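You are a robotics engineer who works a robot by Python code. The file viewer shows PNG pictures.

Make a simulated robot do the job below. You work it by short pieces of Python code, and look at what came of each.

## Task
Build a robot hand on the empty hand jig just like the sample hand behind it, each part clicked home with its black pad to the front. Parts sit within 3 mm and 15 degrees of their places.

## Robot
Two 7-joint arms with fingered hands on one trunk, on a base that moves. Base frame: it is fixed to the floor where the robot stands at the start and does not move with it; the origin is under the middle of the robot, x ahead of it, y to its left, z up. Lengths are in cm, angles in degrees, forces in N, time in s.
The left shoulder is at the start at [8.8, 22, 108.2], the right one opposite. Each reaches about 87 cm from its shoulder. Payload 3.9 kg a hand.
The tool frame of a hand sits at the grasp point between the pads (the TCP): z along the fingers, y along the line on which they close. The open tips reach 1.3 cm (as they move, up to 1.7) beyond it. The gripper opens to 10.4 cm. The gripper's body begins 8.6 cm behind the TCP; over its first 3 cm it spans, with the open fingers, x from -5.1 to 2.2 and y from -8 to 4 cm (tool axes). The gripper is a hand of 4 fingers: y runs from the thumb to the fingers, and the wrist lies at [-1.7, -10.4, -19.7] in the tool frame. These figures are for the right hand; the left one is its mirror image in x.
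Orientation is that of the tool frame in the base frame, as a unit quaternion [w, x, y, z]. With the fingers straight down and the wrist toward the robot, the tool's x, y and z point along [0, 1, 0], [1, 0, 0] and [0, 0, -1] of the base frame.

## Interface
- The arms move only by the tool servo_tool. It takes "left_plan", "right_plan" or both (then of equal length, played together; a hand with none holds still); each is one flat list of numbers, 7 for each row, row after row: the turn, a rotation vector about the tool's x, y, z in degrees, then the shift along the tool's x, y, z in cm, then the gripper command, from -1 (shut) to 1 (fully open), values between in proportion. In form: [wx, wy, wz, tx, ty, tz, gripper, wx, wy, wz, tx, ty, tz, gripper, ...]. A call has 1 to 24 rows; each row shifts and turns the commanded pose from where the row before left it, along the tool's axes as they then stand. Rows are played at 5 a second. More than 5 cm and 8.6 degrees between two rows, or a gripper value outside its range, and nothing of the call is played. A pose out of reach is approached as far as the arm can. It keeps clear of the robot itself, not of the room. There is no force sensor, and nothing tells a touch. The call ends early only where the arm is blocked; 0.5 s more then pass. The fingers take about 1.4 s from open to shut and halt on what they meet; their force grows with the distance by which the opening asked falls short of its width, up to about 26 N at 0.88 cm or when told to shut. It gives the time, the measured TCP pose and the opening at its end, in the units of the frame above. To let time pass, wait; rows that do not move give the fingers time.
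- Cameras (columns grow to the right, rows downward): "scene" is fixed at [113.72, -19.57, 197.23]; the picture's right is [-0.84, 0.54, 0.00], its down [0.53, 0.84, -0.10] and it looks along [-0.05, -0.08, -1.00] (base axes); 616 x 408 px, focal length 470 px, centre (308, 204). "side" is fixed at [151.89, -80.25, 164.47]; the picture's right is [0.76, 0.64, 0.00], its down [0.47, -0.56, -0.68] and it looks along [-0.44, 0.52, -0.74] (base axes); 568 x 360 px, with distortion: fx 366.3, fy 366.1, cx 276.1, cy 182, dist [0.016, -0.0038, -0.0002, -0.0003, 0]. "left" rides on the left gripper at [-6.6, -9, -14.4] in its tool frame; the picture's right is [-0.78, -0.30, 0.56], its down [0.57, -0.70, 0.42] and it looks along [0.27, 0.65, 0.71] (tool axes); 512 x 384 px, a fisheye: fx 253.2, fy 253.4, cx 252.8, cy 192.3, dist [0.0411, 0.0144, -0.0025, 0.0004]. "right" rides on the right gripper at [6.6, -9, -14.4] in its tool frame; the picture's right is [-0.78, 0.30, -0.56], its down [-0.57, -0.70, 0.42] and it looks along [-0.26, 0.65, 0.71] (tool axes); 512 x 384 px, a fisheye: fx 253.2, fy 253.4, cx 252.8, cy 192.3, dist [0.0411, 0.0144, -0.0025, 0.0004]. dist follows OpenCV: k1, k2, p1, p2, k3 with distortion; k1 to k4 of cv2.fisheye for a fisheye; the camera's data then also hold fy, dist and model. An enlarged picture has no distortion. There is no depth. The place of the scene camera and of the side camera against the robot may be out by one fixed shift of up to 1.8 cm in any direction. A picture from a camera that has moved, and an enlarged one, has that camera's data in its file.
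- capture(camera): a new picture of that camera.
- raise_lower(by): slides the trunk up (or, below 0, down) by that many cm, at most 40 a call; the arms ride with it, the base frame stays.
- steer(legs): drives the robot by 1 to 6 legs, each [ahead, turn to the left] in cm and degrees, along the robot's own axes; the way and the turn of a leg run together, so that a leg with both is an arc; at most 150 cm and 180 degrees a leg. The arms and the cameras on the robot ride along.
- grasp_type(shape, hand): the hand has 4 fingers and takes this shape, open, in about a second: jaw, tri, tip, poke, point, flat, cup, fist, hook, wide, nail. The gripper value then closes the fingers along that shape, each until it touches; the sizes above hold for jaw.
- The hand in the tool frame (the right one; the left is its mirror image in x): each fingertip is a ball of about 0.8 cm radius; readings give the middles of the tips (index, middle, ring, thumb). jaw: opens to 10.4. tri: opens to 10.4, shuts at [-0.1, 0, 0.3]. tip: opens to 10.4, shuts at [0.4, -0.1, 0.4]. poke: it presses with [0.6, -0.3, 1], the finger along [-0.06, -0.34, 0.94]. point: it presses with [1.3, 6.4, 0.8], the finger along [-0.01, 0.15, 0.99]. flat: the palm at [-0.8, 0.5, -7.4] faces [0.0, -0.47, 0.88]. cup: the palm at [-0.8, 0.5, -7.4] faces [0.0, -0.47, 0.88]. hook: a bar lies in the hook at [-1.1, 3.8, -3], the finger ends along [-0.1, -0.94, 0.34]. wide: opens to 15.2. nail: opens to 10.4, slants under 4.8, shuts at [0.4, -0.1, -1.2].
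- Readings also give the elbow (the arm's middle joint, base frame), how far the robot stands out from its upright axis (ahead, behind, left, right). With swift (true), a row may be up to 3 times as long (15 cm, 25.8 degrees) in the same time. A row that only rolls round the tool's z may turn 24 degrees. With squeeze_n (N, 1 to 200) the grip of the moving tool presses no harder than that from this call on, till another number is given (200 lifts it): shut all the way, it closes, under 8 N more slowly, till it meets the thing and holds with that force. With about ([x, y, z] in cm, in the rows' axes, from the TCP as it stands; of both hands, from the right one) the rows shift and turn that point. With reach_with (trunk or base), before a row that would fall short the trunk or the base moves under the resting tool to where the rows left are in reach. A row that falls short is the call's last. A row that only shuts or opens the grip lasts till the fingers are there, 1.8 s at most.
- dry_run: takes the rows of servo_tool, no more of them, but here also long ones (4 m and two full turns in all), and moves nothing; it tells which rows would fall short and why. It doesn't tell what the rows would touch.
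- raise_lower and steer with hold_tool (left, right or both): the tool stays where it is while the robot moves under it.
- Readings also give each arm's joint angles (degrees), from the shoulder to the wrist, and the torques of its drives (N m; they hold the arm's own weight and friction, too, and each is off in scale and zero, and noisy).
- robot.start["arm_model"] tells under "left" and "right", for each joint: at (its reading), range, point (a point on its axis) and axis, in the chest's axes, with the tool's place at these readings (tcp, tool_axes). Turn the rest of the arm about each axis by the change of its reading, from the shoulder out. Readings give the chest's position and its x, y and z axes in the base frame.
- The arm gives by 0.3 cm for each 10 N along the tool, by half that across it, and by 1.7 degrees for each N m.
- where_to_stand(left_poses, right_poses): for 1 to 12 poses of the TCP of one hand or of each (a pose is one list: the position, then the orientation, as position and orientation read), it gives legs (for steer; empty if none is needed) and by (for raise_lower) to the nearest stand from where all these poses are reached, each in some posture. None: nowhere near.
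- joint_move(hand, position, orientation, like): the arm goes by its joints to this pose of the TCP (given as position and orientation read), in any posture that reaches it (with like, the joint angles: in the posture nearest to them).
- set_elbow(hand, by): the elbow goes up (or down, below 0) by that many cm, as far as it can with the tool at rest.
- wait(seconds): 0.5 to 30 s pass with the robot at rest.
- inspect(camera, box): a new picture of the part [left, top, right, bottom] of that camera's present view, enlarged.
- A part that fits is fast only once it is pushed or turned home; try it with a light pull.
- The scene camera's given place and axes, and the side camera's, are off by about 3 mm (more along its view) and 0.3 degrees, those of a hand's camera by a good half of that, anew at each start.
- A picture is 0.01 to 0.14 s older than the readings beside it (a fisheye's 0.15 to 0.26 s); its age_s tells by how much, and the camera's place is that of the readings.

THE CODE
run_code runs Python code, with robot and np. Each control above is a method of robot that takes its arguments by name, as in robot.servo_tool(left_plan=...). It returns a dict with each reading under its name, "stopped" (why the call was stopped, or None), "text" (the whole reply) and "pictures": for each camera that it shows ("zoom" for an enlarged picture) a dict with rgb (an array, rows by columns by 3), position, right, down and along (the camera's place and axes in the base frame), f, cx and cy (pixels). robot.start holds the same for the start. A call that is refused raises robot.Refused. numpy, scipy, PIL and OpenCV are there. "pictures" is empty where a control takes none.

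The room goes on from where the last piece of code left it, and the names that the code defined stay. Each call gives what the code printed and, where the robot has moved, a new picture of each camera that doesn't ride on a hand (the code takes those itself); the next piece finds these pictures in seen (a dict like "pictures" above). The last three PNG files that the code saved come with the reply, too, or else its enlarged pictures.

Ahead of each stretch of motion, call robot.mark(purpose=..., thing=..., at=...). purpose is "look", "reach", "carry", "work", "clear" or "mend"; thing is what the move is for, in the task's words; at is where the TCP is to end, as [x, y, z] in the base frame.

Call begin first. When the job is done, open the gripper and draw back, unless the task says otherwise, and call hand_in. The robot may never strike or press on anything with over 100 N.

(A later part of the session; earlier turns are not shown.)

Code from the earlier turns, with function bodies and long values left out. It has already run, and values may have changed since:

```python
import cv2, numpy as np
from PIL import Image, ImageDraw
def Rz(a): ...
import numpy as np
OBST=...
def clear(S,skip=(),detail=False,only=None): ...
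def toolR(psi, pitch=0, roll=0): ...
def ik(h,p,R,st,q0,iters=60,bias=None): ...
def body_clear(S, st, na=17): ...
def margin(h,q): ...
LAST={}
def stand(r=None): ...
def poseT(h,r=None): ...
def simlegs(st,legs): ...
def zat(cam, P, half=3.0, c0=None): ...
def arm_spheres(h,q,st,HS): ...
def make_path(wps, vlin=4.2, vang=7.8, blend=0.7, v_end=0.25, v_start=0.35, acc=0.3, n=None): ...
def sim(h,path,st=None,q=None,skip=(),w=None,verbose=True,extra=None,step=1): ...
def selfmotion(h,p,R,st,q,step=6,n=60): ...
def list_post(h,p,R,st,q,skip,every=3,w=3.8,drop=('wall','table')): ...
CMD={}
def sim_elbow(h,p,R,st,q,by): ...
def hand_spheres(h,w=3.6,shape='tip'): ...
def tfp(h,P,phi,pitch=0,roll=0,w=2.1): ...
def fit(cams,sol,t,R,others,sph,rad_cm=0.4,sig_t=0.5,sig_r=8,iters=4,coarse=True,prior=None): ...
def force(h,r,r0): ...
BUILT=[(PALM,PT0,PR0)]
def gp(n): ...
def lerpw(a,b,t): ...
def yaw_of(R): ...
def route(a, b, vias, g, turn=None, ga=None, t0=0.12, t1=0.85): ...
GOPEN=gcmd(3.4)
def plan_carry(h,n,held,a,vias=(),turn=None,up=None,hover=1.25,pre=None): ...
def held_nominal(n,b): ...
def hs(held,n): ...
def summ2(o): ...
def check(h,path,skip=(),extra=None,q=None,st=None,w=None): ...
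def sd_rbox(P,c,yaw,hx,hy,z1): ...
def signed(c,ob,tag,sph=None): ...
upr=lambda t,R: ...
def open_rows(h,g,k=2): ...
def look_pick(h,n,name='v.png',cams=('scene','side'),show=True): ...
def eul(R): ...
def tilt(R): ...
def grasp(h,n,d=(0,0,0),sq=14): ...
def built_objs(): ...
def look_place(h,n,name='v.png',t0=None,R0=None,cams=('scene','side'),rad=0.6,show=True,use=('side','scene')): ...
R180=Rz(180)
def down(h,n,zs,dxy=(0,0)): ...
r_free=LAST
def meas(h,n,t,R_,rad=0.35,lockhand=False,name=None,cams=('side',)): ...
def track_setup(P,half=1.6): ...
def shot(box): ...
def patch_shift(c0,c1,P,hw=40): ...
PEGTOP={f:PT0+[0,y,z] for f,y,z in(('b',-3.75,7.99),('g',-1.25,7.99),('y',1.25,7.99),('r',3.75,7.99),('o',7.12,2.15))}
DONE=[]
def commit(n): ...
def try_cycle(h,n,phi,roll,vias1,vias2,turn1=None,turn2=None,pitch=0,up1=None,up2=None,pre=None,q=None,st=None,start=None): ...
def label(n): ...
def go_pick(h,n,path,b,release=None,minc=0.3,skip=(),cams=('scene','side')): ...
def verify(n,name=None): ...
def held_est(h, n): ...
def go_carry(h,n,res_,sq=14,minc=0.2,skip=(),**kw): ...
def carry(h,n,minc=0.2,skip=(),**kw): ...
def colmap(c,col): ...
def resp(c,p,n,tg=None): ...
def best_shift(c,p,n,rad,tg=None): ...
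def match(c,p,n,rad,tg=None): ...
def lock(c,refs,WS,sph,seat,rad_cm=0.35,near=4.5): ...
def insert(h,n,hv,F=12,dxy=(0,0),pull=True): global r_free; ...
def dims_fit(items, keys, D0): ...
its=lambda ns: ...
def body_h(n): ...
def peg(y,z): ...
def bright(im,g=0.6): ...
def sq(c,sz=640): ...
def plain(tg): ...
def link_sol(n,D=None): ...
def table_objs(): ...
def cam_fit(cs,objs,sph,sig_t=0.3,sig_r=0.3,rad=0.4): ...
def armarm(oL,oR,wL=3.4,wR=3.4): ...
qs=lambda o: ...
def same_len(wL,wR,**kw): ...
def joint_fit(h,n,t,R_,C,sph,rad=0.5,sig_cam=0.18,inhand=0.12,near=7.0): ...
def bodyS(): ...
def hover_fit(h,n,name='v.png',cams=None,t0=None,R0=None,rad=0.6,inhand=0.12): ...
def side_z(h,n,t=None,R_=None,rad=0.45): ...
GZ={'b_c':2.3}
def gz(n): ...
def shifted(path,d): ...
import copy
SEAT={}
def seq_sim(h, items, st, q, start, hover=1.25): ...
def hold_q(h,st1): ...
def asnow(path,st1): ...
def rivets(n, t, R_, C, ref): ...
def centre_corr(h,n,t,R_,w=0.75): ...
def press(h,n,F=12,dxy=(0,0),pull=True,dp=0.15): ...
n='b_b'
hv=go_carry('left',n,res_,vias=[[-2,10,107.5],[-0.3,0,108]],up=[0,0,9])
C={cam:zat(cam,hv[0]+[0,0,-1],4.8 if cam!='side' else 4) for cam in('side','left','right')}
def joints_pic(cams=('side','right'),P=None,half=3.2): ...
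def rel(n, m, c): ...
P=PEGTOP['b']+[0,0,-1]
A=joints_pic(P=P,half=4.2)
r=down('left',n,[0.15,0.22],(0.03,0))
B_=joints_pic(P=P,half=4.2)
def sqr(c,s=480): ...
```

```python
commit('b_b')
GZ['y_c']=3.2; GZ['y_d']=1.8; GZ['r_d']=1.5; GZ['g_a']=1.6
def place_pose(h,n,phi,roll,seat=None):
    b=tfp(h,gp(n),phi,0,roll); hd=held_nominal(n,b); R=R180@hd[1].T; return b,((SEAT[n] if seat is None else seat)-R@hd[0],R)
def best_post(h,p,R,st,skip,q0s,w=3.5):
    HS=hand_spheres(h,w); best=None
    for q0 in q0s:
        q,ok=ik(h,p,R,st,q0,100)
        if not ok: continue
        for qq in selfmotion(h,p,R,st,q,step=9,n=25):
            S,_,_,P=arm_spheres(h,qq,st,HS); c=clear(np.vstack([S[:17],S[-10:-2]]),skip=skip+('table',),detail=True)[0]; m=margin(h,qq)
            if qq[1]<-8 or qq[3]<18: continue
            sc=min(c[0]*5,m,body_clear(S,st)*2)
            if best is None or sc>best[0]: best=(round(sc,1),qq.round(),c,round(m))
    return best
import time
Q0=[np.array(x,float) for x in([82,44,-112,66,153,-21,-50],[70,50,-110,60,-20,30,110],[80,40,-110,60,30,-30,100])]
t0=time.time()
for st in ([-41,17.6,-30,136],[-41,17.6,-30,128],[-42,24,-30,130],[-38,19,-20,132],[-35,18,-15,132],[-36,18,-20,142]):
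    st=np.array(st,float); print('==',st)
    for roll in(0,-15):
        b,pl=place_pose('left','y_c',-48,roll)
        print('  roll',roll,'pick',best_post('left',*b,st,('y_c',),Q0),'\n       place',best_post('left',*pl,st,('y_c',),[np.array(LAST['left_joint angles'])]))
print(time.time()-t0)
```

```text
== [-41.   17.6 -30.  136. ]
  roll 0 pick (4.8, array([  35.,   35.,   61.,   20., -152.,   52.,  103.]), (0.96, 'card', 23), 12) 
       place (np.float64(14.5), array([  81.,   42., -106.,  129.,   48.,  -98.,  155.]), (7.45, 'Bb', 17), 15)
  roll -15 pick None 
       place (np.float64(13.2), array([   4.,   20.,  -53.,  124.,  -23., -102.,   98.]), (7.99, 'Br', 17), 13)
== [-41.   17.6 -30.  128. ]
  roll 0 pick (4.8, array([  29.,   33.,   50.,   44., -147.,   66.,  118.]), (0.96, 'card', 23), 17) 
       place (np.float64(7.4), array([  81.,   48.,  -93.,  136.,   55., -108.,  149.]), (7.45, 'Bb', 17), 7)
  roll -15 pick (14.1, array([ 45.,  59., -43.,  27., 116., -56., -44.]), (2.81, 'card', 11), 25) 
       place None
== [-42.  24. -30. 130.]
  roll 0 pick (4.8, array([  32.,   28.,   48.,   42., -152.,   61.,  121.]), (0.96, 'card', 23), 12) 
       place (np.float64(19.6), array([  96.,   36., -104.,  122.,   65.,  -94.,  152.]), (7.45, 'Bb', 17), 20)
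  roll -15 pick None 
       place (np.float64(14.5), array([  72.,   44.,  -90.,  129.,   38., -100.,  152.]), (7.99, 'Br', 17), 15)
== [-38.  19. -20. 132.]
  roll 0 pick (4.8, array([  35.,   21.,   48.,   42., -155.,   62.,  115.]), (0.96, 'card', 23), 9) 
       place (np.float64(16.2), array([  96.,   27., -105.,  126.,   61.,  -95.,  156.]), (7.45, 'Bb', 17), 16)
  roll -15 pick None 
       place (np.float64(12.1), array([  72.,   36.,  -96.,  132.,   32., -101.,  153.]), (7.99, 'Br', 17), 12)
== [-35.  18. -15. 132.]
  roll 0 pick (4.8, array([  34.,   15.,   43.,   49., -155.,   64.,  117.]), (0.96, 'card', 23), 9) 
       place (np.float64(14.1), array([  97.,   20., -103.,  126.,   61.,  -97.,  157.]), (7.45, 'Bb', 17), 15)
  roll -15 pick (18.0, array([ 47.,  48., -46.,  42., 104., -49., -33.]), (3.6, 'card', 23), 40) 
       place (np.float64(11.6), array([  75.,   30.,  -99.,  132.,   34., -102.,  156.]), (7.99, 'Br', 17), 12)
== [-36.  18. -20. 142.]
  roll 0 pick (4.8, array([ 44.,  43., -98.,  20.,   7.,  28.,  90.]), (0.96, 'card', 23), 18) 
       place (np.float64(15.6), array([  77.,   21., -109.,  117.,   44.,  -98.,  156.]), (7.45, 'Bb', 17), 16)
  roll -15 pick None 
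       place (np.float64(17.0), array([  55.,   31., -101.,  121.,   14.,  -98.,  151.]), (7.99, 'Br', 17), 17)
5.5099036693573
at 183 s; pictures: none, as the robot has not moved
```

```python
def ride(pose,st0,st1):
    D=Rz(st1[2]-st0[2]); o0=np.array([st0[0],st0[1],st0[3]]); o1=np.array([st1[0],st1[1],st1[3]]); return D@(pose[0]-o0)+o1,D@pose[1]
def ride_clear(h,q,st0,legs,dz=0,extra=None,w=3.5,skip=('table',)):
    HS=hand_spheres(h,w); HS=HS if extra is None else np.vstack([HS,extra]); out=[]; s=np.array(st0,float)
    for a,t in legs:
        for k in np.linspace(0,1,8):
            st=np.r_[simlegs(s,[[a*k,t*k]]),s[3]]; out.append(clear(arm_spheres(h,q,st,HS)[0],skip=skip,detail=True)[0])
        s=st
    for k in np.linspace(0,1,4): out.append(clear(arm_spheres(h,q,s+[0,0,0,dz*k],HS)[0],skip=skip,detail=True)[0])
    return min(out)
st0=stand(); n='y_c'
for legs,dz in(([[14,-6.5]],0),([[14,-6.5]],-4),([[13,-11]],0),([[17,-6]],0)):
    st=np.r_[simlegs(st0,legs),st0[3]+dz]; print('=====',st.round(1))
    for phi,roll in((-48,-6),(-48,-14)):
        b=tfp('left',gp(n),phi,0,roll)
        V=(np.array([9,51,101.]),toolR(-45,0,roll))
        pA=make_path(route(CMD['left'],V,[CMD['left'][0]+[0,0,5],[-1,15,110]],GOPEN),blend=1.2,v_start=.3)
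        oA,sA=check('left',pA,skip=('table',)); q=oA[-1][1]; V1=ride(V,st0,st); print('   ride',ride_clear('left',q,st0,legs,dz),V1[0].round(1))
        pB=make_path(route(V1,b,[b[0]+[-1,3,8],b[0]+[0,0,5]],GOPEN),blend=.9,v_end=.15,acc=.22,v_start=.3)
        oB,sB=check('left',pB,skip=(n,'table'),q=q,st=st)
        hd=held_nominal(n,b); p2,bb=plan_carry('left',n,hd,b,vias=[[35,47,99],[15,48,106],[1,12,110]],up=[0,1,6],pre=[0,0,4.8])
        o2,s2=check('left',p2,skip=(n,'table'),extra=hs(hd,n),q=oB[-1][1],w=2.1,st=st)
```

```text
===== [-34.9  17.4 -15.1 136.1]
   21 rows ok [(0.59, 'Bb', 26), (1.78, 'Bg', 26), (4.85, 'fork', 50), (5.41, 'Br', 26)] body 18.9 q [  77.   92. -107.   99.  139.  -26.  -48.] el [-23.  66. 143.] maxdq 45.0 margin 2
   ride (-0.05, 'card', 17) [ 25.8  41.4 101. ]
   11 rows ok [(0.17, 'card', 67), (2.18, 'wall', 34), (4.47, 'g_b', 26), (5.1, 'scrap', 47)] body 24.6 q [ 61.  50. -94.  42. 147. -28. -48.] el [  5.  46. 129.] maxdq 14.0 margin 17
   26 rows FAIL [(0.57, 'card', 67), (2.19, 'wall', 34), (4.57, 'g_b', 71), (5.79, 'scrap', 47)] body 15.1 q [-52. 140.  23. 141.  -3. -20. 170.] el [ -4.  53. 152.] maxdq 73.0 margin 2
   21 rows ok [(0.59, 'Bb', 26), (1.79, 'Bg', 26), (4.81, 'fork', 50), (5.46, 'Br', 26)] body 18.8 q [ 70.  89. -98.  90. 148. -37. -53.] el [-22.  65. 141.] maxdq 69.0 margin 2
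   ride (0.98, 'card', 17) [ 25.8  41.4 101. ]
   11 rows FAIL [(1.41, 'wall', 34), (1.8, 'card', 17), (4.21, 'g_b', 26), (4.57, 'card2', 16)] body 21.6 q [ 48.  36. -29.  24.  91. -52. -46.] el [  4.  43. 123.] maxdq 53.0 margin 13
   26 rows FAIL [(1.39, 'wall', 34), (2.46, 'card', 67), (4.57, 'g_b', 71), (5.53, 'card2', 54)] body 13.2 q [-61. 144.  35. 141.  14. -27. 162.] el [ -2.  51. 150.] maxdq 31.0 margin 3
===== [-34.9  17.4 -15.1 132.1]
   21 rows ok [(0.59, 'Bb', 26), (1.78, 'Bg', 26), (4.85, 'fork', 50), (5.41, 'Br', 26)] body 18.9 q [  77.   92. -107.   99.  139.  -26.  -48.] el [-23.  66. 143.] maxdq 45.0 margin 2
   ride (-0.05, 'card', 17) [25.8 41.4 97. ]
   10 rows ok [(0.12, 'card', 67), (2.19, 'wall', 34), (4.47, 'g_b', 26), (5.09, 'scrap', 47)] body 25.8 q [  67.   58. -100.   54.  145.  -25.  -41.] el [  5.  49. 129.] maxdq 14.0 margin 18
   26 rows FAIL [(-0.2, 'Bg', 72), (0.57, 'card', 67), (0.79, 'Br', 71), (1.01, 'By', 71)] body 4.7 q [ 164.   -7. -123.  124.  114.  -29.  154.] el [-19.  14. 155.] maxdq 106.0 margin 3
   21 rows ok [(0.59, 'Bb', 26), (1.79, 'Bg', 26), (4.81, 'fork', 50), (5.46, 'Br', 26)] body 18.8 q [ 70.  89. -98.  90. 148. -37. -53.] el [-22.  65. 141.] maxdq 69.0 margin 2
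   ride (0.98, 'card', 17) [25.8 41.4 97. ]
   10 rows ok [(1.39, 'wall', 34), (2.06, 'card', 67), (4.38, 'card2', 16), (4.46, 'g_b', 26)] body 24.8 q [ 63.  51. -91.  37. 149. -41. -47.] el [  6.  46. 126.] maxdq 17.0 margin 14
   26 rows FAIL [(-0.47, 'Bg', 72), (1.1, 'Br', 71), (1.39, 'wall', 34), (1.47, 'By', 71)] body 7.1 q [ 160.   -2. -125.  125.  111.  -28.  154.] el [-17.  15. 156.] maxdq 144.0 margin 3
===== [-36.1  17.1 -19.6 136.1]
   21 rows ok [(0.59, 'Bb', 26), (1.78, 'Bg', 26), (4.85, 'fork', 50), (5.41, 'Br', 26)] body 18.9 q [  77.   92. -107.   99.  139.  -26.  -48.] el [-23.  66. 143.] maxdq 45.0 margin 2
   ride (-1.68, 'card', 60) [ 26.4  36.3 101. ]
   11 rows ok [(-1.58, 'card', 60), (2.18, 'wall', 34), (2.27, 'cardrib', 26), (4.47, 'g_b', 26)] body 25.1 q [ 58.  55. -93.  41. 151. -29. -52.] el [  5.  45. 129.] maxdq 16.0 margin 13
   26 rows FAIL [(0.57, 'card', 67), (2.19, 'wall', 34), (4.57, 'g_b', 71), (5.79, 'scrap', 47)] body 13.1 q [-61. 145.  42. 142.  41. -37. 144.] el [ -1.  47. 151.] maxdq 69.0 margin 2
   21 rows ok [(0.59, 'Bb', 26), (1.79, 'Bg', 26), (4.81, 'fork', 50), (5.46, 'Br', 26)] body 18.8 q [ 70.  89. -98.  90. 148. -37. -53.] el [-22.  65. 141.] maxdq 69.0 margin 2
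   ride (-1.68, 'card', 59) [ 26.4  36.3 101. ]
   11 rows FAIL [(-0.57, 'card', 60), (0.99, 'wall', 34), (2.26, 'cardrib', 26), (3.84, 'card2', 16)] body 22.2 q [ 45.  40. -24.  24.  91. -53. -47.] el [  4.  42. 123.] maxdq 62.0 margin 2
   26 rows FAIL [(1.39, 'wall', 34), (2.46, 'card', 67), (4.57, 'g_b', 71), (5.53, 'card2', 54)] body 14.7 q [-53. 133.  19. 141.  -4. -20. 169.] el [ -4.  53. 150.] maxdq 32.0 margin 3
===== [-32.   16.9 -14.6 136.1]
   21 rows ok [(0.59, 'Bb', 26), (1.78, 'Bg', 26), (4.85, 'fork', 50), (5.41, 'Br', 26)] body 18.9 q [  77.   92. -107.   99.  139.  -26.  -48.] el [-23.  66. 143.] maxdq 45.0 margin 2
   ride (1.37, 'card', 17) [ 28.5  41.4 101. ]
   10 rows ok [(0.15, 'card', 67), (2.18, 'wall', 34), (4.47, 'g_b', 26), (5.09, 'scrap', 47)] body 25.7 q [ 63.  58. -99.  57. 147. -21. -45.] el [  7.  49. 131.] maxdq 12.0 margin 17
   26 rows FAIL [(0.57, 'card', 67), (2.19, 'wall', 34), (4.57, 'g_b', 71), (5.79, 'scrap', 47)] body 14.2 q [-57. 138.  24. 140.  -9. -17. 170.] el [ -2.  54. 150.] maxdq 68.0 margin 2
   21 rows ok [(0.59, 'Bb', 26), (1.79, 'Bg', 26), (4.81, 'fork', 50), (5.46, 'Br', 26)] body 18.8 q [ 70.  89. -98.  90. 148. -37. -53.] el [-22.  65. 141.] maxdq 69.0 margin 2
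   ride (2.18, 'card', 20) [ 28.5  41.4 101. ]
   10 rows ok [(1.39, 'wall', 34), (2.07, 'card', 67), (4.46, 'g_b', 26), (4.62, 'card2', 16)] body 24.7 q [ 59.  52. -91.  41. 151. -36. -50.] el [  7.  47. 129.] maxdq 14.0 margin 13
   26 rows FAIL [(1.39, 'wall', 34), (2.46, 'card', 67), (4.57, 'g_b', 71), (5.53, 'card2', 54)] body 12.0 q [-64. 145.  37. 142.  12. -28. 163.] el [  1.  51. 150.] maxdq 78.0 margin 2
at 183 s; pictures: none, as the robot has not moved
```

```python
for st in ([-34.9,17.4,-15.1,136],[-32,16.9,-14.6,136],[-33,16.5,-19,132]):
    st=np.array(st,float); print('==',st)
    for phi,roll in((-58,0),(-58,8)):
        b=tfp('left',gp('y_c'),phi,0,roll); print(phi,roll, clear(np.c_[hand_spheres('left',3.5)[:,:3]@b[1].T+b[0],hand_spheres('left',3.5)[:,3]],skip=('y_c','table'),detail=True))
        list_post('left',*b,st,[44,43,-98,30,7,28,90],('y_c',),every=6)
```

```text
== [-34.9  17.4 -15.1 136. ]
-58 0 [(1.71, 'card', 50), (2.62, 'wall', 17), (4.04, 'g_b', 9), (5.09, 'scrap', 30)]
[  41.   19.   57.   29. -161.   61.   96.] el [  1.  40. 118.] [(5.46, 'card2', 15), (5.72, 'card', 11)] body 18
[  38.   26.   32.   25. -137.   57.  101.] el [  1.  43. 118.] [(4.99, 'card2', 15), (6.46, 'card', 16)] body 19
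[  38.   32.    6.   22. -113.   52.  103.] el [  1.  44. 119.] [(4.78, 'card2', 15), (6.46, 'card', 16)] body 20
[ 39.  37. -19.  21. -88.  48. 104.] el [  1.  45. 120.] [(4.72, 'card2', 15), (6.46, 'card', 16)] body 21
[ 41.  41. -44.  22. -63.  44. 103.] el [  2.  46. 121.] [(4.8, 'card2', 15), (6.46, 'card', 16)] body 21
[ 45.  46. -68.  26. -38.  39. 100.] el [  2.  47. 122.] [(5.06, 'card2', 15), (6.46, 'card', 16)] body 22
[ 50.  49. -92.  31. -13.  34.  95.] el [  3.  48. 124.] [(5.67, 'card2', 15), (6.46, 'card', 16)] body 23
[  57.   51. -113.   38.   12.   31.   85.] el [  4.  48. 127.] [(6.46, 'card', 16), (6.74, 'card2', 15)] body 24
[  65.   50. -132.   44.   38.   29.   73.] el [  5.  47. 129.] [(6.46, 'card', 16), (8.16, 'card2', 15)] body 25
-58 8 [(0.45, 'card', 50), (3.67, 'wall', 17), (4.05, 'g_b', 9), (4.94, 'scrap', 30)]
[  35.   12.   54.   44. -159.   59.   94.] el [ -2.  38. 115.] [(4.18, 'card', 16), (7.5, 'card2', 15)] body 14
[  30.   21.   29.   40. -137.   54.  102.] el [ -2.  42. 115.] [(4.18, 'card', 16), (6.71, 'card2', 15)] body 16
[  29.   31.    5.   37. -115.   47.  107.] el [ -2.  46. 116.] [(4.18, 'card', 16), (6.25, 'card2', 15)] body 18
[ 31.  40. -20.  36. -92.  40. 109.] el [ -1.  48. 118.] [(4.18, 'card', 16), (6.08, 'card2', 15)] body 20
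[ 35.  47. -45.  37. -68.  33. 108.] el [ -0.  50. 121.] [(4.18, 'card', 16), (6.21, 'card2', 15)] body 22
[ 41.  52. -68.  40. -43.  26. 102.] el [  1.  51. 123.] [(4.18, 'card', 16), (6.71, 'card2', 15)] body 24
[ 48.  55. -88.  45. -17.  21.  92.] el [  2.  51. 126.] [(4.18, 'card', 16), (7.76, 'card2', 15)] body 25
[  55.   57. -104.   51.    9.   16.   76.] el [  3.  50. 128.] [(4.18, 'card', 16), (9.45, 'card2', 15)] body 25
[  62.   57. -116.   57.   36.   14.   58.] el [  4.  50. 130.] [(3.96, 'card', 15), (9.92, 'tube2', 15)] body 26
[  69.   54. -129.   61.   63.   15.   40.] el [  6.  48. 132.] [(1.9, 'card', 15), (8.07, 'cardrib', 15)] body 26
== [-32.   16.9 -14.6 136. ]
-58 0 [(1.71, 'card', 50), (2.62, 'wall', 17), (4.04, 'g_b', 9), (5.09, 'scrap', 30)]
[  35.   12.   57.   45. -161.   68.   98.] el [  1.  38. 114.] [(4.91, 'card', 11), (5.35, 'card2', 15)] body 14
[  30.   21.   33.   41. -139.   63.  105.] el [ -0.  42. 115.] [(4.55, 'card2', 15), (6.46, 'card', 16)] body 16
[  28.   31.    8.   38. -117.   56.  110.] el [  0.  46. 116.] [(4.09, 'card2', 15), (6.46, 'card', 16)] body 18
[ 29.  40. -16.  37. -93.  48. 112.] el [  1.  48. 118.] [(3.91, 'card2', 15), (6.46, 'card', 16)] body 20
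[ 33.  47. -41.  38. -69.  41. 111.] el [  2.  50. 121.] [(4.01, 'card2', 15), (6.46, 'card', 16)] body 22
[ 39.  53. -64.  41. -45.  34. 106.] el [  3.  51. 123.] [(4.44, 'card2', 15), (6.46, 'card', 16)] body 24
[ 47.  57. -86.  46. -21.  28.  98.] el [  4.  51. 126.] [(5.31, 'card2', 15), (6.46, 'card', 16)] body 25
[  55.   58. -106.   51.    5.   24.   85.] el [  5.  51. 128.] [(6.46, 'card', 16), (6.72, 'card2', 15)] body 25
[  64.   58. -122.   57.   30.   22.   70.] el [  7.  50. 131.] [(6.46, 'card', 16), (8.52, 'card2', 15)] body 26
[  73.   54. -139.   61.   57.   24.   55.] el [  9.  47. 133.] [(5.13, 'card', 15), (8.65, 'card2', 16)] body 26
-58 8 [(0.45, 'card', 50), (3.67, 'wall', 17), (4.05, 'g_b', 9), (4.94, 'scrap', 30)]
[  32.    5.   57.   56. -161.   65.   93.] el [ -2.  36. 113.] [(3.86, 'card', 11), (7.25, 'fork', 7)] body 12
[  25.   16.   33.   52. -142.   59.  103.] el [ -3.  41. 112.] [(4.18, 'card', 16), (6.59, 'card2', 15)] body 14
[  22.   29.   10.   49. -121.   51.  111.] el [ -3.  46. 114.] [(4.18, 'card', 16), (5.92, 'card2', 15)] body 17
[ 23.  41. -14.  48. -99.  41. 115.] el [ -2.  50. 117.] [(4.18, 'card', 16), (5.59, 'card2', 15)] body 20
[ 28.  50. -39.  48. -77.  32. 115.] el [ -0.  52. 120.] [(4.18, 'card', 16), (5.62, 'card2', 15)] body 23
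[ 35.  57. -62.  51. -53.  24. 109.] el [  1.  53. 123.] [(4.18, 'card', 16), (6.08, 'card2', 15)] body 24
[ 43.  60. -81.  55. -28.  18.  98.] el [  3.  53. 126.] [(4.18, 'card', 16), (7.14, 'card2', 15)] body 25
[ 50.  62. -96.  60.  -2.  13.  81.] el [  4.  53. 128.] [(4.18, 'card', 16), (8.94, 'card2', 15)] body 26
[  56.   63. -106.   66.   24.    9.   60.] el [  5.  52. 130.] [(4.17, 'card', 16), (9.98, 'tube2', 15)] body 26
[  62.   63. -112.   70.   51.    7.   38.] el [  6.  52. 131.] [(1.67, 'card', 15), (7.84, 'cardrib', 15)] body 26
[  69.   61. -122.   73.   78.    8.   17.] el [  7.  50. 133.] [(-0.38, 'card', 15), (5.81, 'cardrib', 15)] body 26
[  80.   52. -144.   72.   97.   19.   15.] el [ 10.  45. 136.] [(-0.6, 'card', 15), (5.6, 'cardrib', 15)] body 25
== [-33.   16.5 -19.  132. ]
-58 0 [(1.71, 'card', 50), (2.62, 'wall', 17), (4.04, 'g_b', 9), (5.09, 'scrap', 30)]
[  33.   14.   59.   55. -160.   75.  101.] el [  0.  37. 110.] [(3.99, 'card', 10), (4.97, 'card2', 15)] body 14
[  26.   24.   36.   50. -139.   69.  110.] el [ -1.  42. 110.] [(4.09, 'card2', 15), (5.71, 'fork', 6)] body 16
[  22.   36.   12.   48. -117.   61.  116.] el [ -1.  46. 112.] [(3.56, 'card2', 15), (6.46, 'card', 16)] body 19
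[ 23.  47. -11.  46. -94.  52. 119.] el [ -0.  50. 115.] [(3.36, 'card2', 15), (6.46, 'card', 16)] body 22
[ 27.  57. -35.  47. -71.  43. 117.] el [  1.  52. 118.] [(3.46, 'card2', 15), (6.46, 'card', 16)] body 24
[ 34.  64. -59.  50. -48.  35. 112.] el [  2.  53. 122.] [(3.9, 'card2', 15), (6.46, 'card', 16)] body 26
[ 44.  68. -82.  54. -25.  29. 103.] el [  4.  53. 125.] [(4.77, 'card2', 15), (6.46, 'card', 16)] body 27
[  54.   70. -102.   59.   -1.   24.   90.] el [  5.  52. 128.] [(6.14, 'card2', 15), (6.46, 'card', 16)] body 27
[  65.   69. -120.   64.   23.   22.   75.] el [  6.  51. 130.] [(6.46, 'card', 16), (7.92, 'card2', 15)] body 27
[  75.   65. -137.   68.   48.   23.   59.] el [  8.  48. 132.] [(5.61, 'card', 15), (8.65, 'card2', 16)] body 27
-58 8 [(0.45, 'card', 50), (3.67, 'wall', 17), (4.05, 'g_b', 9), (4.94, 'scrap', 30)]
[  29.    8.   58.   64. -160.   72.   97.] el [ -2.  35. 108.] [(3.41, 'card', 11), (4.52, 'fork', 6)] body 12
[  21.   20.   36.   60. -141.   65.  108.] el [ -3.  41. 108.] [(3.85, 'fork', 6), (4.18, 'card', 16)] body 15
[  17.   34.   13.   57. -121.   55.  117.] el [ -3.  47. 110.] [(4.18, 'card', 16), (5.48, 'card2', 15)] body 18
[  17.   48.  -10.   56. -100.   45.  121.] el [ -2.  51. 114.] [(4.18, 'card', 16), (5.16, 'card2', 15)] body 22
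[ 22.  59. -33.  56. -78.  34. 121.] el [ -1.  53. 118.] [(4.18, 'card', 16), (5.18, 'card2', 15)] body 25
[ 31.  67. -56.  58. -55.  26. 115.] el [  1.  54. 122.] [(4.18, 'card', 16), (5.59, 'card2', 15)] body 26
[ 40.  71. -77.  62. -32.  19. 104.] el [  3.  54. 125.] [(4.18, 'card', 16), (6.56, 'card2', 15)] body 27
[ 49.  73. -94.  67.  -7.  13.  87.] el [  4.  54. 127.] [(4.18, 'card', 16), (8.22, 'card2', 15)] body 27
[  57.   74. -106.   72.   18.   10.   67.] el [  5.  53. 129.] [(4.18, 'card', 16), (10.24, 'tube2', 15)] body 28
[  64.   73. -114.   77.   44.    7.   45.] el [  5.  52. 131.] [(2.49, 'card', 15), (8.65, 'cardrib', 15)] body 27
[  71.   72. -123.   80.   70.    7.   24.] el [  7.  51. 133.] [(0.22, 'card', 15), (6.41, 'cardrib', 15)] body 27
[  84.   64. -143.   80.   91.   16.   16.] el [  9.  47. 135.] [(-0.55, 'card', 15), (5.65, 'cardrib', 15)] body 26
at 183 s; pictures: none, as the robot has not moved
```

```python
rng=np.random.default_rng(1)
def qrun(h,path,st,q):
    out=[np.array(q,float)]
    for p,R,g in path:
        q,ok=ik(h,p,R,st,out[-1],25)
        if not ok: return None
        out.append(q)
    return np.array(out)
def pathclear(h,Q,st,skip,HS,step=1,ends=(0,0)):
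    m=99
    for q in Q[ends[0]:len(Q)-ends[1]:step]:
        S=arm_spheres(h,q,st,HS)[0]; m=min(m,clear(S,skip=skip).min(),body_clear(S,st)-4)
    return m
def search(h,mk_,lo,hi,st,q0,skip,HS,N=120,ends=(3,3),cw=4,goal=None,show=3,qmin=-8):
    lo=np.array(lo,float); hi=np.array(hi,float); R_=[]
    def ev(x):
        path=mk_(x); Q=qrun(h,path,st,q0)
        if Q is None: return
        dq=np.abs(np.diff(Q,axis=0)).max(); m=min(margin(h,q) for q in Q[1:]); m=min(m,(Q[1:,1].min()-qmin)+10)
        sc=min(m,18)-max(dq-10,0)*0.8-0.35*len(path)+(goal(Q[-1]) if goal else 0)
        if R_ and sc+cw*2.5<R_[0][0]-3: return
        c=pathclear(h,Q,st,skip,HS,1,ends); R_.append((sc+cw*min(c,2.5)-(30 if c<0.8 else 0),x,dq,m,c,Q,path)); R_.sort(key=lambda r:-r[0])
    for i in range(N):
        if i<N//2 or not R_: ev(lo+(hi-lo)*rng.random(len(lo)))
        else: ev(np.clip(R_[rng.integers(min(3,len(R_)))][1]+(hi-lo)*0.12*rng.standard_normal(len(lo)),lo,hi))
    for r in R_[:show]: print('  sc %.1f'%r[0],r[1].round(),'dq %.0f m %.0f c %.1f'%r[2:5],len(r[6]),'rows; end',r[5][-1].round())
    return R_[0] if R_ else None
def W(p,phi,g,roll=0,pitch=0): return (np.array(p,float),toolR(phi,pitch,roll),g)
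n='y_c'; st0=stand(); legs=[[15,-7]]; st=np.r_[simlegs(st0,legs),st0[3]]; print(st)
b=tfp('left',gp(n),-58,0,0); print(yaw_of(b[1]),yaw_of(CMD['left'][1]))
t0=time.time()
A=(CMD['left'][0]+[0,0,5],CMD['left'][1])
qA=qrun('left',[(A[0],A[1],0)],st0,LAST['left_joint angles'])[-1]
for k in np.linspace(0,1,10): qA,ok=ik('left',*A,st0+(st-st0)*k,qA)
print(qA.round())
mk1=lambda x:make_path([(A[0],A[1],GOPEN),W(x[:3],x[3],GOPEN),W(x[4:7],x[7],GOPEN),(b[0]+[-1.5,3,7],b[1],GOPEN),(b[0]+[0,0,4],b[1],GOPEN),(b[0],b[1],GOPEN)],blend=1.1,v_end=.15,acc=.22,v_start=.3)
r1=search('left',mk1,[-2,15,102,-60,20,42,97,-90],[14,42,116,15,34,54,116,-20],st,qA,(n,'table'),hand_spheres('left',3.5),N=160,ends=(0,0))
print(time.time()-t0)
```

```text
[-33.98  17.13 -15.6  136.07]
-45.31391527075817 14.708468867095055
[105.  13. -99. 118.  74. -97. 157.]
  sc -42.6 [ 14.  15. 104. -20.  25.  42. 102. -52.] dq 12 m 2 c -1.5 22 rows; end [  63.   54. -124.   48.   30.   27.   74.]
  sc -42.6 [ 10.  16. 102. -22.  27.  43. 101. -70.] dq 13 m 5 c -1.7 22 rows; end [  61.   54. -120.   47.   24.   27.   77.]
  sc -42.8 [ 12.  15. 102. -20.  25.  42. 102. -73.] dq 13 m 3 c -1.3 22 rows; end [  63.   54. -125.   49.   31.   27.   73.]
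27.799971103668213
at 183 s; pictures: none, as the robot has not moved
```

```python
def search(h,mk_,lo,hi,st,q0,skip,HS,N=120,ends=(3,3),cw=4,goal=None,show=3,qmin=-8,x0=None,cmax=2.5):
    lo=np.array(lo,float); hi=np.array(hi,float); R_=[]
    def ev(x):
        path=mk_(x); hc=min(clear(np.c_[HS[:,:3]@R.T+p,HS[:,3]],skip=skip).min() for p,R,g in path[ends[0]:len(path)-ends[1]])
        if hc<0.5 and R_: return
        Q=qrun(h,path,st,q0)
        if Q is None: return
        dq=np.abs(np.diff(Q,axis=0)).max(); m=min(margin(h,q) for q in Q[1:]); m=min(m,(Q[1:,1].min()-qmin)+10)
        sc=min(m,18)-max(dq-10,0)*0.8-0.35*len(path)+(goal(Q[-1]) if goal else 0)
        if len(R_)>2 and sc+cw*min(hc,cmax)<R_[2][0]: return
        c=pathclear(h,Q[1:],st,skip,HS,1,ends); R_.append((sc+cw*min(c,cmax)-(30*(0.8-c) if c<0.8 else 0),x,dq,m,c,Q,path)); R_.sort(key=lambda r:-r[0])
    if x0 is not None: ev(np.array(x0,float))
    for i in range(N):
        if i<N//3 or not R_: ev(lo+(hi-lo)*rng.random(len(lo)))
        else: ev(np.clip(R_[rng.integers(min(3,len(R_)))][1]+(hi-lo)*0.14*rng.standard_normal(len(lo)),lo,hi))
    for r in R_[:show]: print('  sc %.1f'%r[0],r[1].round().tolist(),'dq %.0f m %.0f c %.1f'%r[2:5],len(r[6]),'rows; end',r[5][-1].round())
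    return R_[0] if R_ else None
t0=time.time()
mk1=lambda x:make_path([(A[0],A[1],GOPEN),W(x[:3],x[3],GOPEN),W(x[4:7],x[7],GOPEN),(b[0]+[-3,x[8],x[9]],b[1],GOPEN),(b[0]+[0,0,4],b[1],GOPEN),(b[0],b[1],GOPEN)],blend=1.1,v_end=.15,acc=.22,v_start=.3)
r1=search('left',mk1,[0,10,103,-70,14,42,96,-100,3,6],[14,40,116,15,28,54,112,-20,9,14],st,qA,(n,'table'),hand_spheres('left',3.5),N=240,ends=(0,0),cmax=1.7)
print(time.time()-t0); print(r1[5].round())
```

```text
sc -8.7 [14.0, 10.0, 116.0, -47.0, 24.0, 51.0, 111.0, -56.0, 7.0, 9.0] dq 16 m 3 c 1.0 30 rows; end [  64.   53. -101.   46.  159.  -27.  -66.]
  sc -9.7 [13.0, 10.0, 115.0, -51.0, 25.0, 47.0, 110.0, -56.0, 6.0, 9.0] dq 18 m 2 c 1.0 29 rows; end [  64.   53. -103.   46.  161.  -27.  -67.]
  sc -9.9 [14.0, 11.0, 116.0, -34.0, 24.0, 44.0, 110.0, -51.0, 6.0, 9.0] dq 19 m 2 c 1.0 26 rows; end [  65.   53. -103.   46.  161.  -27.  -67.]
61.04561924934387
[[ 105.   13.  -99.  118.   74.  -97.  157.]
 [ 105.   15. -100.  120.   73.  -96.  155.]
 [ 106.   19. -101.  123.   70.  -93.  151.]
 [ 107.   24. -103.  127.   65.  -90.  146.]
 [ 107.   32. -106.  132.   59.  -84.  139.]
 [ 108.   40. -109.  136.   53.  -78.  131.]
 [ 109.   48. -112.  139.   47.  -70.  122.]
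 [ 109.   56. -115.  140.   43.  -62.  112.]
 [ 110.   64. -117.  141.   42.  -53.  100.]
 [ 111.   70. -119.  140.   44.  -44.   88.]
 [ 113.   77. -123.  140.   47.  -37.   76.]
 [ 114.   84. -127.  141.   49.  -33.   67.]
 [ 115.   91. -132.  141.   53.  -30.   56.]
 [ 118.   98. -136.  141.   61.  -28.   42.]
 [ 120.  105. -139.  139.   71.  -29.   26.]
 [ 122.  110. -140.  136.   82.  -30.   10.]
 [ 122.  115. -139.  132.   93.  -33.   -5.]
 [ 123.  117. -139.  127.  103.  -36.  -19.]
 [ 124.  119. -140.  120.  112.  -39.  -31.]
 [ 125.  118. -141.  113.  120.  -42.  -43.]
 [ 121.  113. -142.  105.  131.  -41.  -53.]
 [ 114.  102. -141.   97.  146.  -35.  -62.]
 [ 104.   92. -136.   90.  159.  -31.  -69.]
 [  89.   87. -122.   84.  158.  -29.  -66.]
 [  79.   81. -113.   76.  157.  -27.  -64.]
 [  75.   73. -110.   69.  159.  -26.  -64.]
 [  73.   66. -109.   63.  159.  -25.  -63.]
 [  70.   61. -107.   57.  159.  -25.  -62.]
 [  67.   57. -104.   52.  159.  -26.  -64.]
 [  65.   54. -102.   48.  159.  -26.  -65.]
 [  64.   53. -101.   46.  159.  -27.  -66.]]
at 183 s; pictures: none, as the robot has not moved
```

```python
t0=time.time()
def jl(Q,h='left'): return 'dq %.0f m %.0f end %s'%(np.abs(np.diff(Q,axis=0)).max(),min(margin(h,q) for q in Q),Q[-1].round())
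V=(np.array([6,42,104.]),)
for by in (0,-5,-10):
  q0=qrun('left',[(A[0],A[1],0)],st0,LAST['left_joint angles'])[-1]
  if by: q0=sim_elbow('left',*A,st0,q0,by)[0]
  for zz,ph in((104,-10),(104,-45),(101,-80)):
    V=W([8,46,zz],ph,GOPEN)
    pA=make_path([(A[0],A[1],GOPEN),W([0,14,110],5,GOPEN),V],blend=1.2,v_start=.3); QA=qrun('left',pA,st0,q0)
    if QA is None: print(by,ph,'A fail'); continue
    q=QA[-1]; Qd=[q]
    for k in np.linspace(0,1,10): q,ok=ik('left',V[0],V[1],st0+(st-st0)*k,q); Qd.append(q)
    pB=make_path([V,W([24,48,100],(ph-45)/2,GOPEN),(b[0]+[-3,6,8],b[1],GOPEN),(b[0]+[0,0,4],b[1],GOPEN),(b[0],b[1],GOPEN)],blend=1.1,v_end=.15,acc=.22,v_start=.3); QB=qrun('left',pB,st,q)
    print(by,ph,'| A',jl(QA),'| drive',jl(np.array(Qd)),'| B',None if QB is None else jl(QB))
print(time.time()-t0)
```

```text
0 -10 | A dq 9 m 9 end [  97.   95. -138.  121.   20.  -25.   93.] | drive dq 20 m 2 end [  61.  133. -124.  142.  -17.  -19.  106.] | B dq 12 m 2 end [  55.   55. -108.   43.    7.   28.   85.]
0 -45 | A dq 39 m 2 end [ 107.   91. -139.  116.  107.  -11.  -13.] | drive dq 9 m 2 end [  99.  139. -141.  140.   83.  -26.  -20.] | B dq 26 m 3 end [  64.   53. -101.   46.  159.  -27.  -66.]
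0 -80 | A dq 83 m 2 end [ 74.  85. -99.  95. 142. -42. -78.] | drive dq 4 m 19 end [  69.  119. -107.  125.  141.  -35.  -87.] | B dq 8 m 13 end [ 61.  54. -96.  48. 151. -27. -62.]
-5 -10 | A dq 9 m 9 end [  77.   97. -115.  123.   27.  -29.   83.] | drive dq 12 m 3 end [  58.  132. -122.  141.  -19.  -19.  108.] | B dq 12 m 3 end [  55.   55. -107.   43.    6.   28.   86.]
-5 -45 | A dq 27 m 7 end [ 104.   92. -137.  116.  104.  -12.  -12.] | drive dq 7 m 3 end [  98.  138. -140.  140.   83.  -25.  -20.] | B dq 26 m 3 end [  64.   53. -101.   46.  158.  -27.  -66.]
-5 -80 | A dq 60 m 10 end [ 74.  85. -99.  95. 142. -42. -78.] | drive dq 4 m 19 end [  69.  119. -107.  125.  141.  -35.  -87.] | B dq 8 m 13 end [ 62.  54. -96.  48. 151. -27. -62.]
-10 -10 | A dq 9 m 9 end [ 57.  98. -92. 124.  31. -32.  77.] | drive dq 8 m 4 end [  50.  131. -113.  140.  -25.  -18.  118.] | B dq 12 m 4 end [  52.   54. -100.   41.   -3.   30.   90.]
-10 -45 | A dq 23 m 9 end [  74.   97. -103.  117.   94.  -19.   -7.] | drive dq 32 m 2 end [  99.  144. -140.  142.   84.  -29.  -23.] | B dq 25 m 2 end [  64.   53. -101.   46.  158.  -27.  -66.]
-10 -80 | A dq 37 m 10 end [ 68.  85. -92.  96. 138. -43. -75.] | drive dq 4 m 19 end [ 61. 119. -99. 125. 143. -34. -88.] | B dq 7 m 18 end [ 59.  55. -91.  50. 143. -27. -58.]
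1.2540316581726074
at 183 s; pictures: none, as the robot has not moved
```

```python
t0=time.time()
def Wl(p,phi,g,roll=0):  # pinch-frame way point for the left hand
    a=tfp('left',p,phi,0,roll); return (a[0],a[1],g)
q0=qrun('left',[(A[0],A[1],0)],st0,LAST['left_joint angles'])[-1]
b=tfp('left',gp(n),-58,0,0); hd=held_nominal(n,b); Rj=R180@hd[1].T; pj=SEAT[n]+[0,0,1.3]-Rj@hd[0]; print(yaw_of(Rj))
for legs,dz in(([[15,-7]],0),([[12,-7]],0),([[12,-7]],-4),([[15,-7]],4),([[12,-11]],0),([[15,-3]],0),([[18,-3]],4)):
    st=np.r_[simlegs(st0,legs),st0[3]+dz]; print('==',legs,st.round(1))
    V1=(np.array([25,47,100.+dz]),toolR(-12)); V=ride(V1,st,st0)
    pA=make_path([(A[0],A[1],GOPEN),W([1,14,109],8,GOPEN),(V[0],V[1],GOPEN)],blend=1.2,v_start=.3); QA=qrun('left',pA,st0,q0)
    if QA is None: print('A fail'); continue
    pB=make_path([(V1[0],V1[1],GOPEN),(b[0]+[-3,6,8],Rz(8)@b[1],GOPEN),(b[0]+[0,0,4],b[1],GOPEN),(b[0],b[1],GOPEN)],blend=1.1,v_end=.15,acc=.22,v_start=.3); QB=qrun('left',pB,st,QA[-1])
    print('  A',V[0].round(),jl(QA),'| B',None if QB is None else jl(QB))
    if QB is None: continue
    pC=make_path([(b[0],b[1],-1),(b[0]+[0,0,4],b[1],-1),(b[0]+[-3,6,8],Rz(8)@b[1],-1),W([24,46,98],-10,-1),W([11,36,101],0,-1),W([5,14,106],3,-1),(pj+[0.5,1,5],Rj,-1),(pj+[0,0,3.5],Rj,-1),(pj,Rj,-1)],blend=1.1,v_end=.15,acc=.22,v_start=.3); QC=qrun('left',pC,st,QB[-1])
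    print('  C',None if QC is None else jl(QC), None if QC is None else (QC.max(0).round(),QC.min(0).round()))
print(time.time()-t0)
```

```text
3.0596869090911323
== [[15, -7]] [-34.   17.1 -15.6 136.1]
  A [  6.  57. 100.] dq 8 m 6 end [  86.  101. -138.  109.    0.  -12.  107.] | B dq 12 m 9 end [  53.   54. -101.   41.   -1.   29.   89.]
  C None None
== [[12, -7]] [-36.9  17.8 -15.6 136.1]
  A [  9.  57. 100.] dq 8 m 8 end [  86.   97. -136.  105.    6.  -11.  105.] | B dq 13 m 11 end [  55.   39. -123.   15.   22.   42.   88.]
  C None None
== [[12, -7]] [-36.9  17.8 -15.6 132.1]
  A [  9.  57. 100.] dq 8 m 8 end [  86.   97. -136.  105.    6.  -11.  105.] | B dq 11 m 11 end [  64.   53. -121.   40.   16.   32.   87.]
  C None None
== [[15, -7]] [-34.   17.1 -15.6 140.1]
  A [  6.  57. 100.] dq 8 m 6 end [  86.  101. -138.  109.    0.  -12.  107.] | B dq 15 m 9 end [ 47.  41. -94.  19.  -4.  37.  87.]
  C None None
== [[12, -11]] [-37.   17.4 -19.6 136.1]
  A [  7.  61. 100.] dq 8 m 5 end [  85.  103. -137.  105.    0.   -9.  109.] | B dq 13 m 10 end [  50.   50. -101.   26.    3.   37.   89.]
  C None None
== [[15, -3]] [-33.9  17.6 -11.6 136.1]
  A [  9.  53. 100.] dq 8 m 9 end [  87.   95. -136.  109.    5.  -14.  105.] | B dq 12 m 11 end [  59.   47. -112.   37.    9.   30.   87.]
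  C None None
== [[18, -3]] [-30.9  17.1 -11.6 140.1]
  A [  6.  53. 100.] dq 8 m 7 end [  88.  100. -138.  113.   -0.  -15.  106.] | B dq 13 m 9 end [ 48.  47. -94.  36.  -9.  29.  89.]
  C None None
0.721113920211792
at 183 s; pictures: none, as the robot has not moved
```

```python
legs=[[14,-6]]; st=np.r_[simlegs(st0,legs),st0[3]]
q,_=ik('left',*b,st,[53,54,-101,41,-1,29,89])
o=sim('left',pC,st=st,q=q,skip=(n,'table'),w=2.1,extra=hs(hd,n))
```

```text
0 ok [39.8 37.9 89.9] [  55.   52. -103.   38.   -1.   31.   92.] el [  3.  49. 127.] [(1.25, 'card', 67), (2.67, 'wall', 34), (4.46, 'g_b', 26)] body 24.4
1 ok [39.6 38.3 91.8] [  57.   57. -104.   44.   -3.   29.   94.] el [  3.  50. 129.] [(0.76, 'card', 67), (2.88, 'wall', 34), (5.04, 'g_b', 71)] body 25.3
2 ok [38.8 39.8 93.8] [  59.   63. -104.   53.   -6.   26.   97.] el [  2.  53. 131.] [(1.46, 'card', 67), (3.66, 'wall', 34), (6.93, 'g_b', 71)] body 26.3
3 ok [37.2 42.4 95.8] [  60.   72. -104.   63.   -7.   22.  100.] el [  1.  56. 134.] [(3.6, 'card', 67), (5.37, 'wall', 34), (6.38, 'scrap', 71)] body 27.3
4 ok [34.4 44.1 96.9] [  61.   80. -107.   75.  -10.   14.  106.] el [ -1.  58. 136.] [(5.36, 'card', 67), (6.11, 'scrap', 71), (8.26, 'wall', 34)] body 28.0
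5 ok [30.9 44.8 97.3] [  66.   87. -113.   87.  -13.    4.  115.] el [ -3.  60. 139.] [(5.68, 'card', 61), (6.27, 'scrap', 71), (10.21, 'cardbase', 71)] body 28.3
6 ok [27.3 45.4 97.7] [  76.   91. -127.   98.  -13.   -5.  121.] el [ -5.  60. 142.] [(5.14, 'card', 60), (6.64, 'scrap', 71), (8.21, 'tube2', 71)] body 28.2
7 ok [23.8 45.2 98.1] [  87.   95. -140.  108.   -9.  -15.  122.] el [ -6.  61. 144.] [(4.45, 'card', 17), (5.52, 'tube2', 71), (7.16, 'scrap', 71)] body 28.0
8 ok [20.5 43.3 98.8] [  86.   99. -138.  118.   -2.  -25.  114.] el [ -8.  62. 144.] [(2.41, 'card', 18), (3.91, 'tube2', 71), (8.62, 'cardrib', 18)] body 28.1
9 ok [17.3 40.8 99.5] [  87.  101. -140.  127.   -1.  -33.  114.] el [ -9.  62. 144.] [(0.6, 'card', 23), (4.53, 'tube2', 71), (6.31, 'cardrib', 20)] body 23.6
10 ok [ 14.1  38.4 100.3] [  86.  101. -141.  135.   -2.  -42.  116.] el [ -9.  62. 144.] [(3.11, 'card', 23), (5.4, 'cardrib', 23), (6.86, 'tube2', 71)] body 19.1
11 ok [ 11.4  35.6 101.1] [  86.   99. -141.  141.   -2.  -51.  119.] el [ -8.  62. 144.] [(5.62, 'card', 23), (6.1, 'cardrib', 23), (7.26, 'foot', 71)] body 15.1
12 FAIL [  9.9  31.9 101.9] [  88.   91. -141.  141.   -0.  -55.  125.] el [ -4.  60. 143.] [(5.46, 'card', 23), (5.73, 'cardrib', 23), (7.2, 'foot', 71)] body 13.9
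13 FAIL [  8.8  28.1 102.8] [  92.   79. -141.  141.    7.  -60.  131.] el [  0.  56. 144.] [(5.35, 'card', 23), (5.62, 'cardrib', 23), (9.27, 'foot', 71)] body 12.8
14 FAIL [  7.8  24.2 103.7] [ 101.   65. -141.  141.   20.  -65.  139.] el [  4.  49. 146.] [(5.87, 'card', 23), (6.15, 'cardrib', 23), (11.62, 'tube1', 71)] body 12.4
15 FAIL [  6.7  20.3 104.6] [ 112.   49. -141.  141.   35.  -64.  148.] el [  6.  40. 150.] [(7.41, 'card', 23), (7.68, 'cardrib', 23), (9.48, 'tube1', 71)] body 12.5
16 FAIL [  5.6  16.4 105.4] [ 124.   35. -141.  141.   46.  -58.  157.] el [  3.  32. 155.] [(9.43, 'card', 23), (9.49, 'tube1', 71), (9.71, 'cardrib', 23)] body 12.4
17 FAIL [  4.4  12.6 106.3] [ 134.   30. -141.  141.   53.  -47.  157.] el [ -0.  29. 158.] [(8.04, 'Br', 71), (9.98, 'palm', 71), (11.16, 'card', 23)] body 12.9
18 ok [  2.9   8.8 107. ] [ 124.   29. -127.  141.   56.  -67.  161.] el [  3.  29. 154.] [(3.59, 'Br', 71), (7.42, 'palm', 71), (7.73, 'By', 71)] body 9.0
19 ok [  1.3   5.1 107.5] [ 124.   24. -120.  137.   63.  -69.  160.] el [  2.  26. 154.] [(1.56, 'Br', 71), (4.49, 'Bg', 71), (5.84, 'By', 71)] body 8.2
20 ok [  0.3   2.8 106.8] [ 123.   19. -117.  133.   66.  -70.  161.] el [  1.  24. 153.] [(0.87, 'Br', 71), (2.13, 'Bg', 71), (3.95, 'Bb', 71)] body 7.8
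21 ok [ -0.    2.  105.1] [ 122.   15. -118.  130.   65.  -71.  162.] el [  1.  22. 151.] [(0.22, 'Br', 71), (0.64, 'Bg', 71), (2.53, 'By', 71)] body 7.7
22 ok [ -0.1   1.8 103.7] [ 120.   13. -119.  128.   64.  -70.  163.] el [  2.  21. 150.] [(0.32, 'Br', 71), (0.42, 'Bg', 71), (1.14, 'By', 71)] body 7.7
23 ok [ -0.1   1.7 103.1] [ 120.   12. -120.  128.   63.  -70.  164.] el [  2.  21. 150.] [(0.37, 'Bg', 71), (0.37, 'Br', 72), (0.55, 'By', 71)] body 7.8
at 183 s; pictures: none, as the robot has not moved
```

```python
legs=[[14,-6]]
def virt(names):
    keep=(dict(OBST),copy.deepcopy(PEGTOP),list(BUILT),list(DONE))
    for m in names: OBST.pop(m,None); commit(m)
    return keep
def unvirt(keep): OBST.clear(); OBST.update(keep[0]); PEGTOP.update(keep[1]); BUILT[:]=keep[2]; DONE[:]=keep[3]
MK=lambda w:make_path(w,blend=1.1,v_end=.15,acc=.22,v_start=.3)
for dz in(0,6):
    st=np.r_[simlegs(st0,legs),st0[3]]; print('== dz',dz)
    n='y_c'; b=tfp('left',gp(n),-58,0,0); hd=held_nominal(n,b); Rj=R180@hd[1].T; pj=SEAT[n]+[0,0,1.3]-Rj@hd[0]
    q,_=ik('left',*b,st,[53,54,-101,41,-1,29,89]); st[3]+=dz; b1=b[0]+[0,0,dz]
    pC=MK([(b1,b[1],-1),(b1+[0,1,4-dz*.6],b[1],-1),(b[0]+[-3,7,8],Rz(8)@b[1],-1),W([22,48,97],-25,-1),W([11,42,98],-20,-1),W([8,24,98],-15,-1),W([5,11,105],-5,-1),(pj+[0.3,0.3,5.3],Rj,-1),(pj+[0,0,3.5],Rj,-1),(pj,Rj,-1)])
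    o,s=check('left',pC,skip=(n,'table'),extra=hs(hd,n),q=q,w=2.1,st=st)
    keep=virt(['y_c'])
    try: seq_sim('left',[('y_d',-111,15,[[5,15,107],[9,36,100]],[[9,36,99],[6,15,106],[0,4,109]],None,None),('r_d',15,8,[[5,15,109],[10,35,101]],[[10,35,100],[5,15,107]],None,None)],st,o[-1][1],(pj-[0,0,1.3],Rj))
    finally: unvirt(keep)
```

```text
== dz 0
   25 rows ok [(0.35, 'Br', 71), (0.37, 'Bg', 72), (0.55, 'By', 71), (1.36, 'card', 67)] body 6.2 q [  73.   24.  -98.  125.   36. -106.  138.] el [  7.  32. 129.] maxdq 22.0 margin 3
y_d -111 15
   20 rows FAIL [(0.62, 'By', 50), (1.14, 'Bg', 26), (1.14, 'Br', 50), (1.77, 'tube2', 37)] body -1.2 q [  -9.   15.   26.   99.   62.  -98. -108.] el [-22.  46. 108.] maxdq 40.0 margin 2
   21 rows FAIL [(0.46, 'By', 71), (1.74, 'Br', 71), (1.85, 'Bg', 71), (2.07, 'tube2', 37)] body -2.8 q [  -2.  -21.  -60.   95.  -60. -111.   60.] el [-25.  25. 110.] maxdq 16.0 margin 2
     seated True [(1.93, 'Bg', 26), (2.1, 'Br', 50)] [  -1.  -21.  -60.   93.  -59. -111.   61.]
r_d 15 8
   21 rows FAIL [(0.59, 'By', 50), (0.87, 'gtube1', 26), (1.87, 'fork', 13), (2.94, 'Bg', 50)] body 1.9 q [-17.  15.   8.  99. -14. -56.  40.] el [-27.  46. 109.] maxdq 6.0 margin 2
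   20 rows ok [(0.37, 'By', 71), (0.57, 'gtube1', 73), (0.65, 'Br', 71), (2.81, 'fork', 13)] body 1.2 q [  -9.  -16.  -61.  106.  -59. -104.   57.] el [-28.  28. 109.] maxdq 6.0 margin 6
     seated True [(0.8, 'By', 26), (3.37, 'Bg', 26)] [ -10.  -15.  -60.  105.  -59. -102.   58.]
== dz 6
   24 rows ok [(0.35, 'Br', 71), (0.37, 'Bg', 72), (0.55, 'By', 71), (1.01, 'card', 67)] body 6.3 q [  27.   15.  -80.  110.  -10. -108.  101.] el [ -8.  37. 117.] maxdq 13.0 margin 3
y_d -111 15
   20 rows ok [(0.62, 'By', 50), (1.14, 'Bg', 26), (1.14, 'Br', 50), (1.77, 'tube2', 37)] body 6.4 q [ -1.  68. -48.  71. -35.  46.  36.] el [-14.  62. 129.] maxdq 16.0 margin 3
   21 rows ok [(0.65, 'By', 71), (1.86, 'Bg', 71), (1.99, 'Br', 71), (2.06, 'tube2', 37)] body 3.3 q [  -0.  -17.  -61.   90.  -54. -109.   68.] el [-24.  27. 115.] maxdq 22.0 margin 5
     seated True [(1.93, 'Bg', 26), (2.1, 'Br', 50)] [  -1.  -16.  -61.   88.  -54. -107.   70.]
r_d 15 8
   21 rows ok [(0.45, 'fork', 15), (0.62, 'By', 50), (0.87, 'gtube1', 26), (3.02, 'Bg', 50)] body 3.2 q [-17.  27.  -4.  87. -15. -48.  60.] el [-25.  51. 117.] maxdq 7.0 margin 4
   20 rows ok [(0.37, 'By', 71), (0.56, 'gtube1', 73), (0.65, 'Br', 71), (1.38, 'fork', 15)] body 4.3 q [  -6.   -8.  -62.  102.  -51. -102.   67.] el [-26.  31. 114.] maxdq 6.0 margin 11
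     seated True [(0.8, 'By', 26), (3.37, 'Bg', 26)] [  -6.   -7.  -61.  101.  -51. -100.   69.]
at 183 s; pictures: none, as the robot has not moved
```

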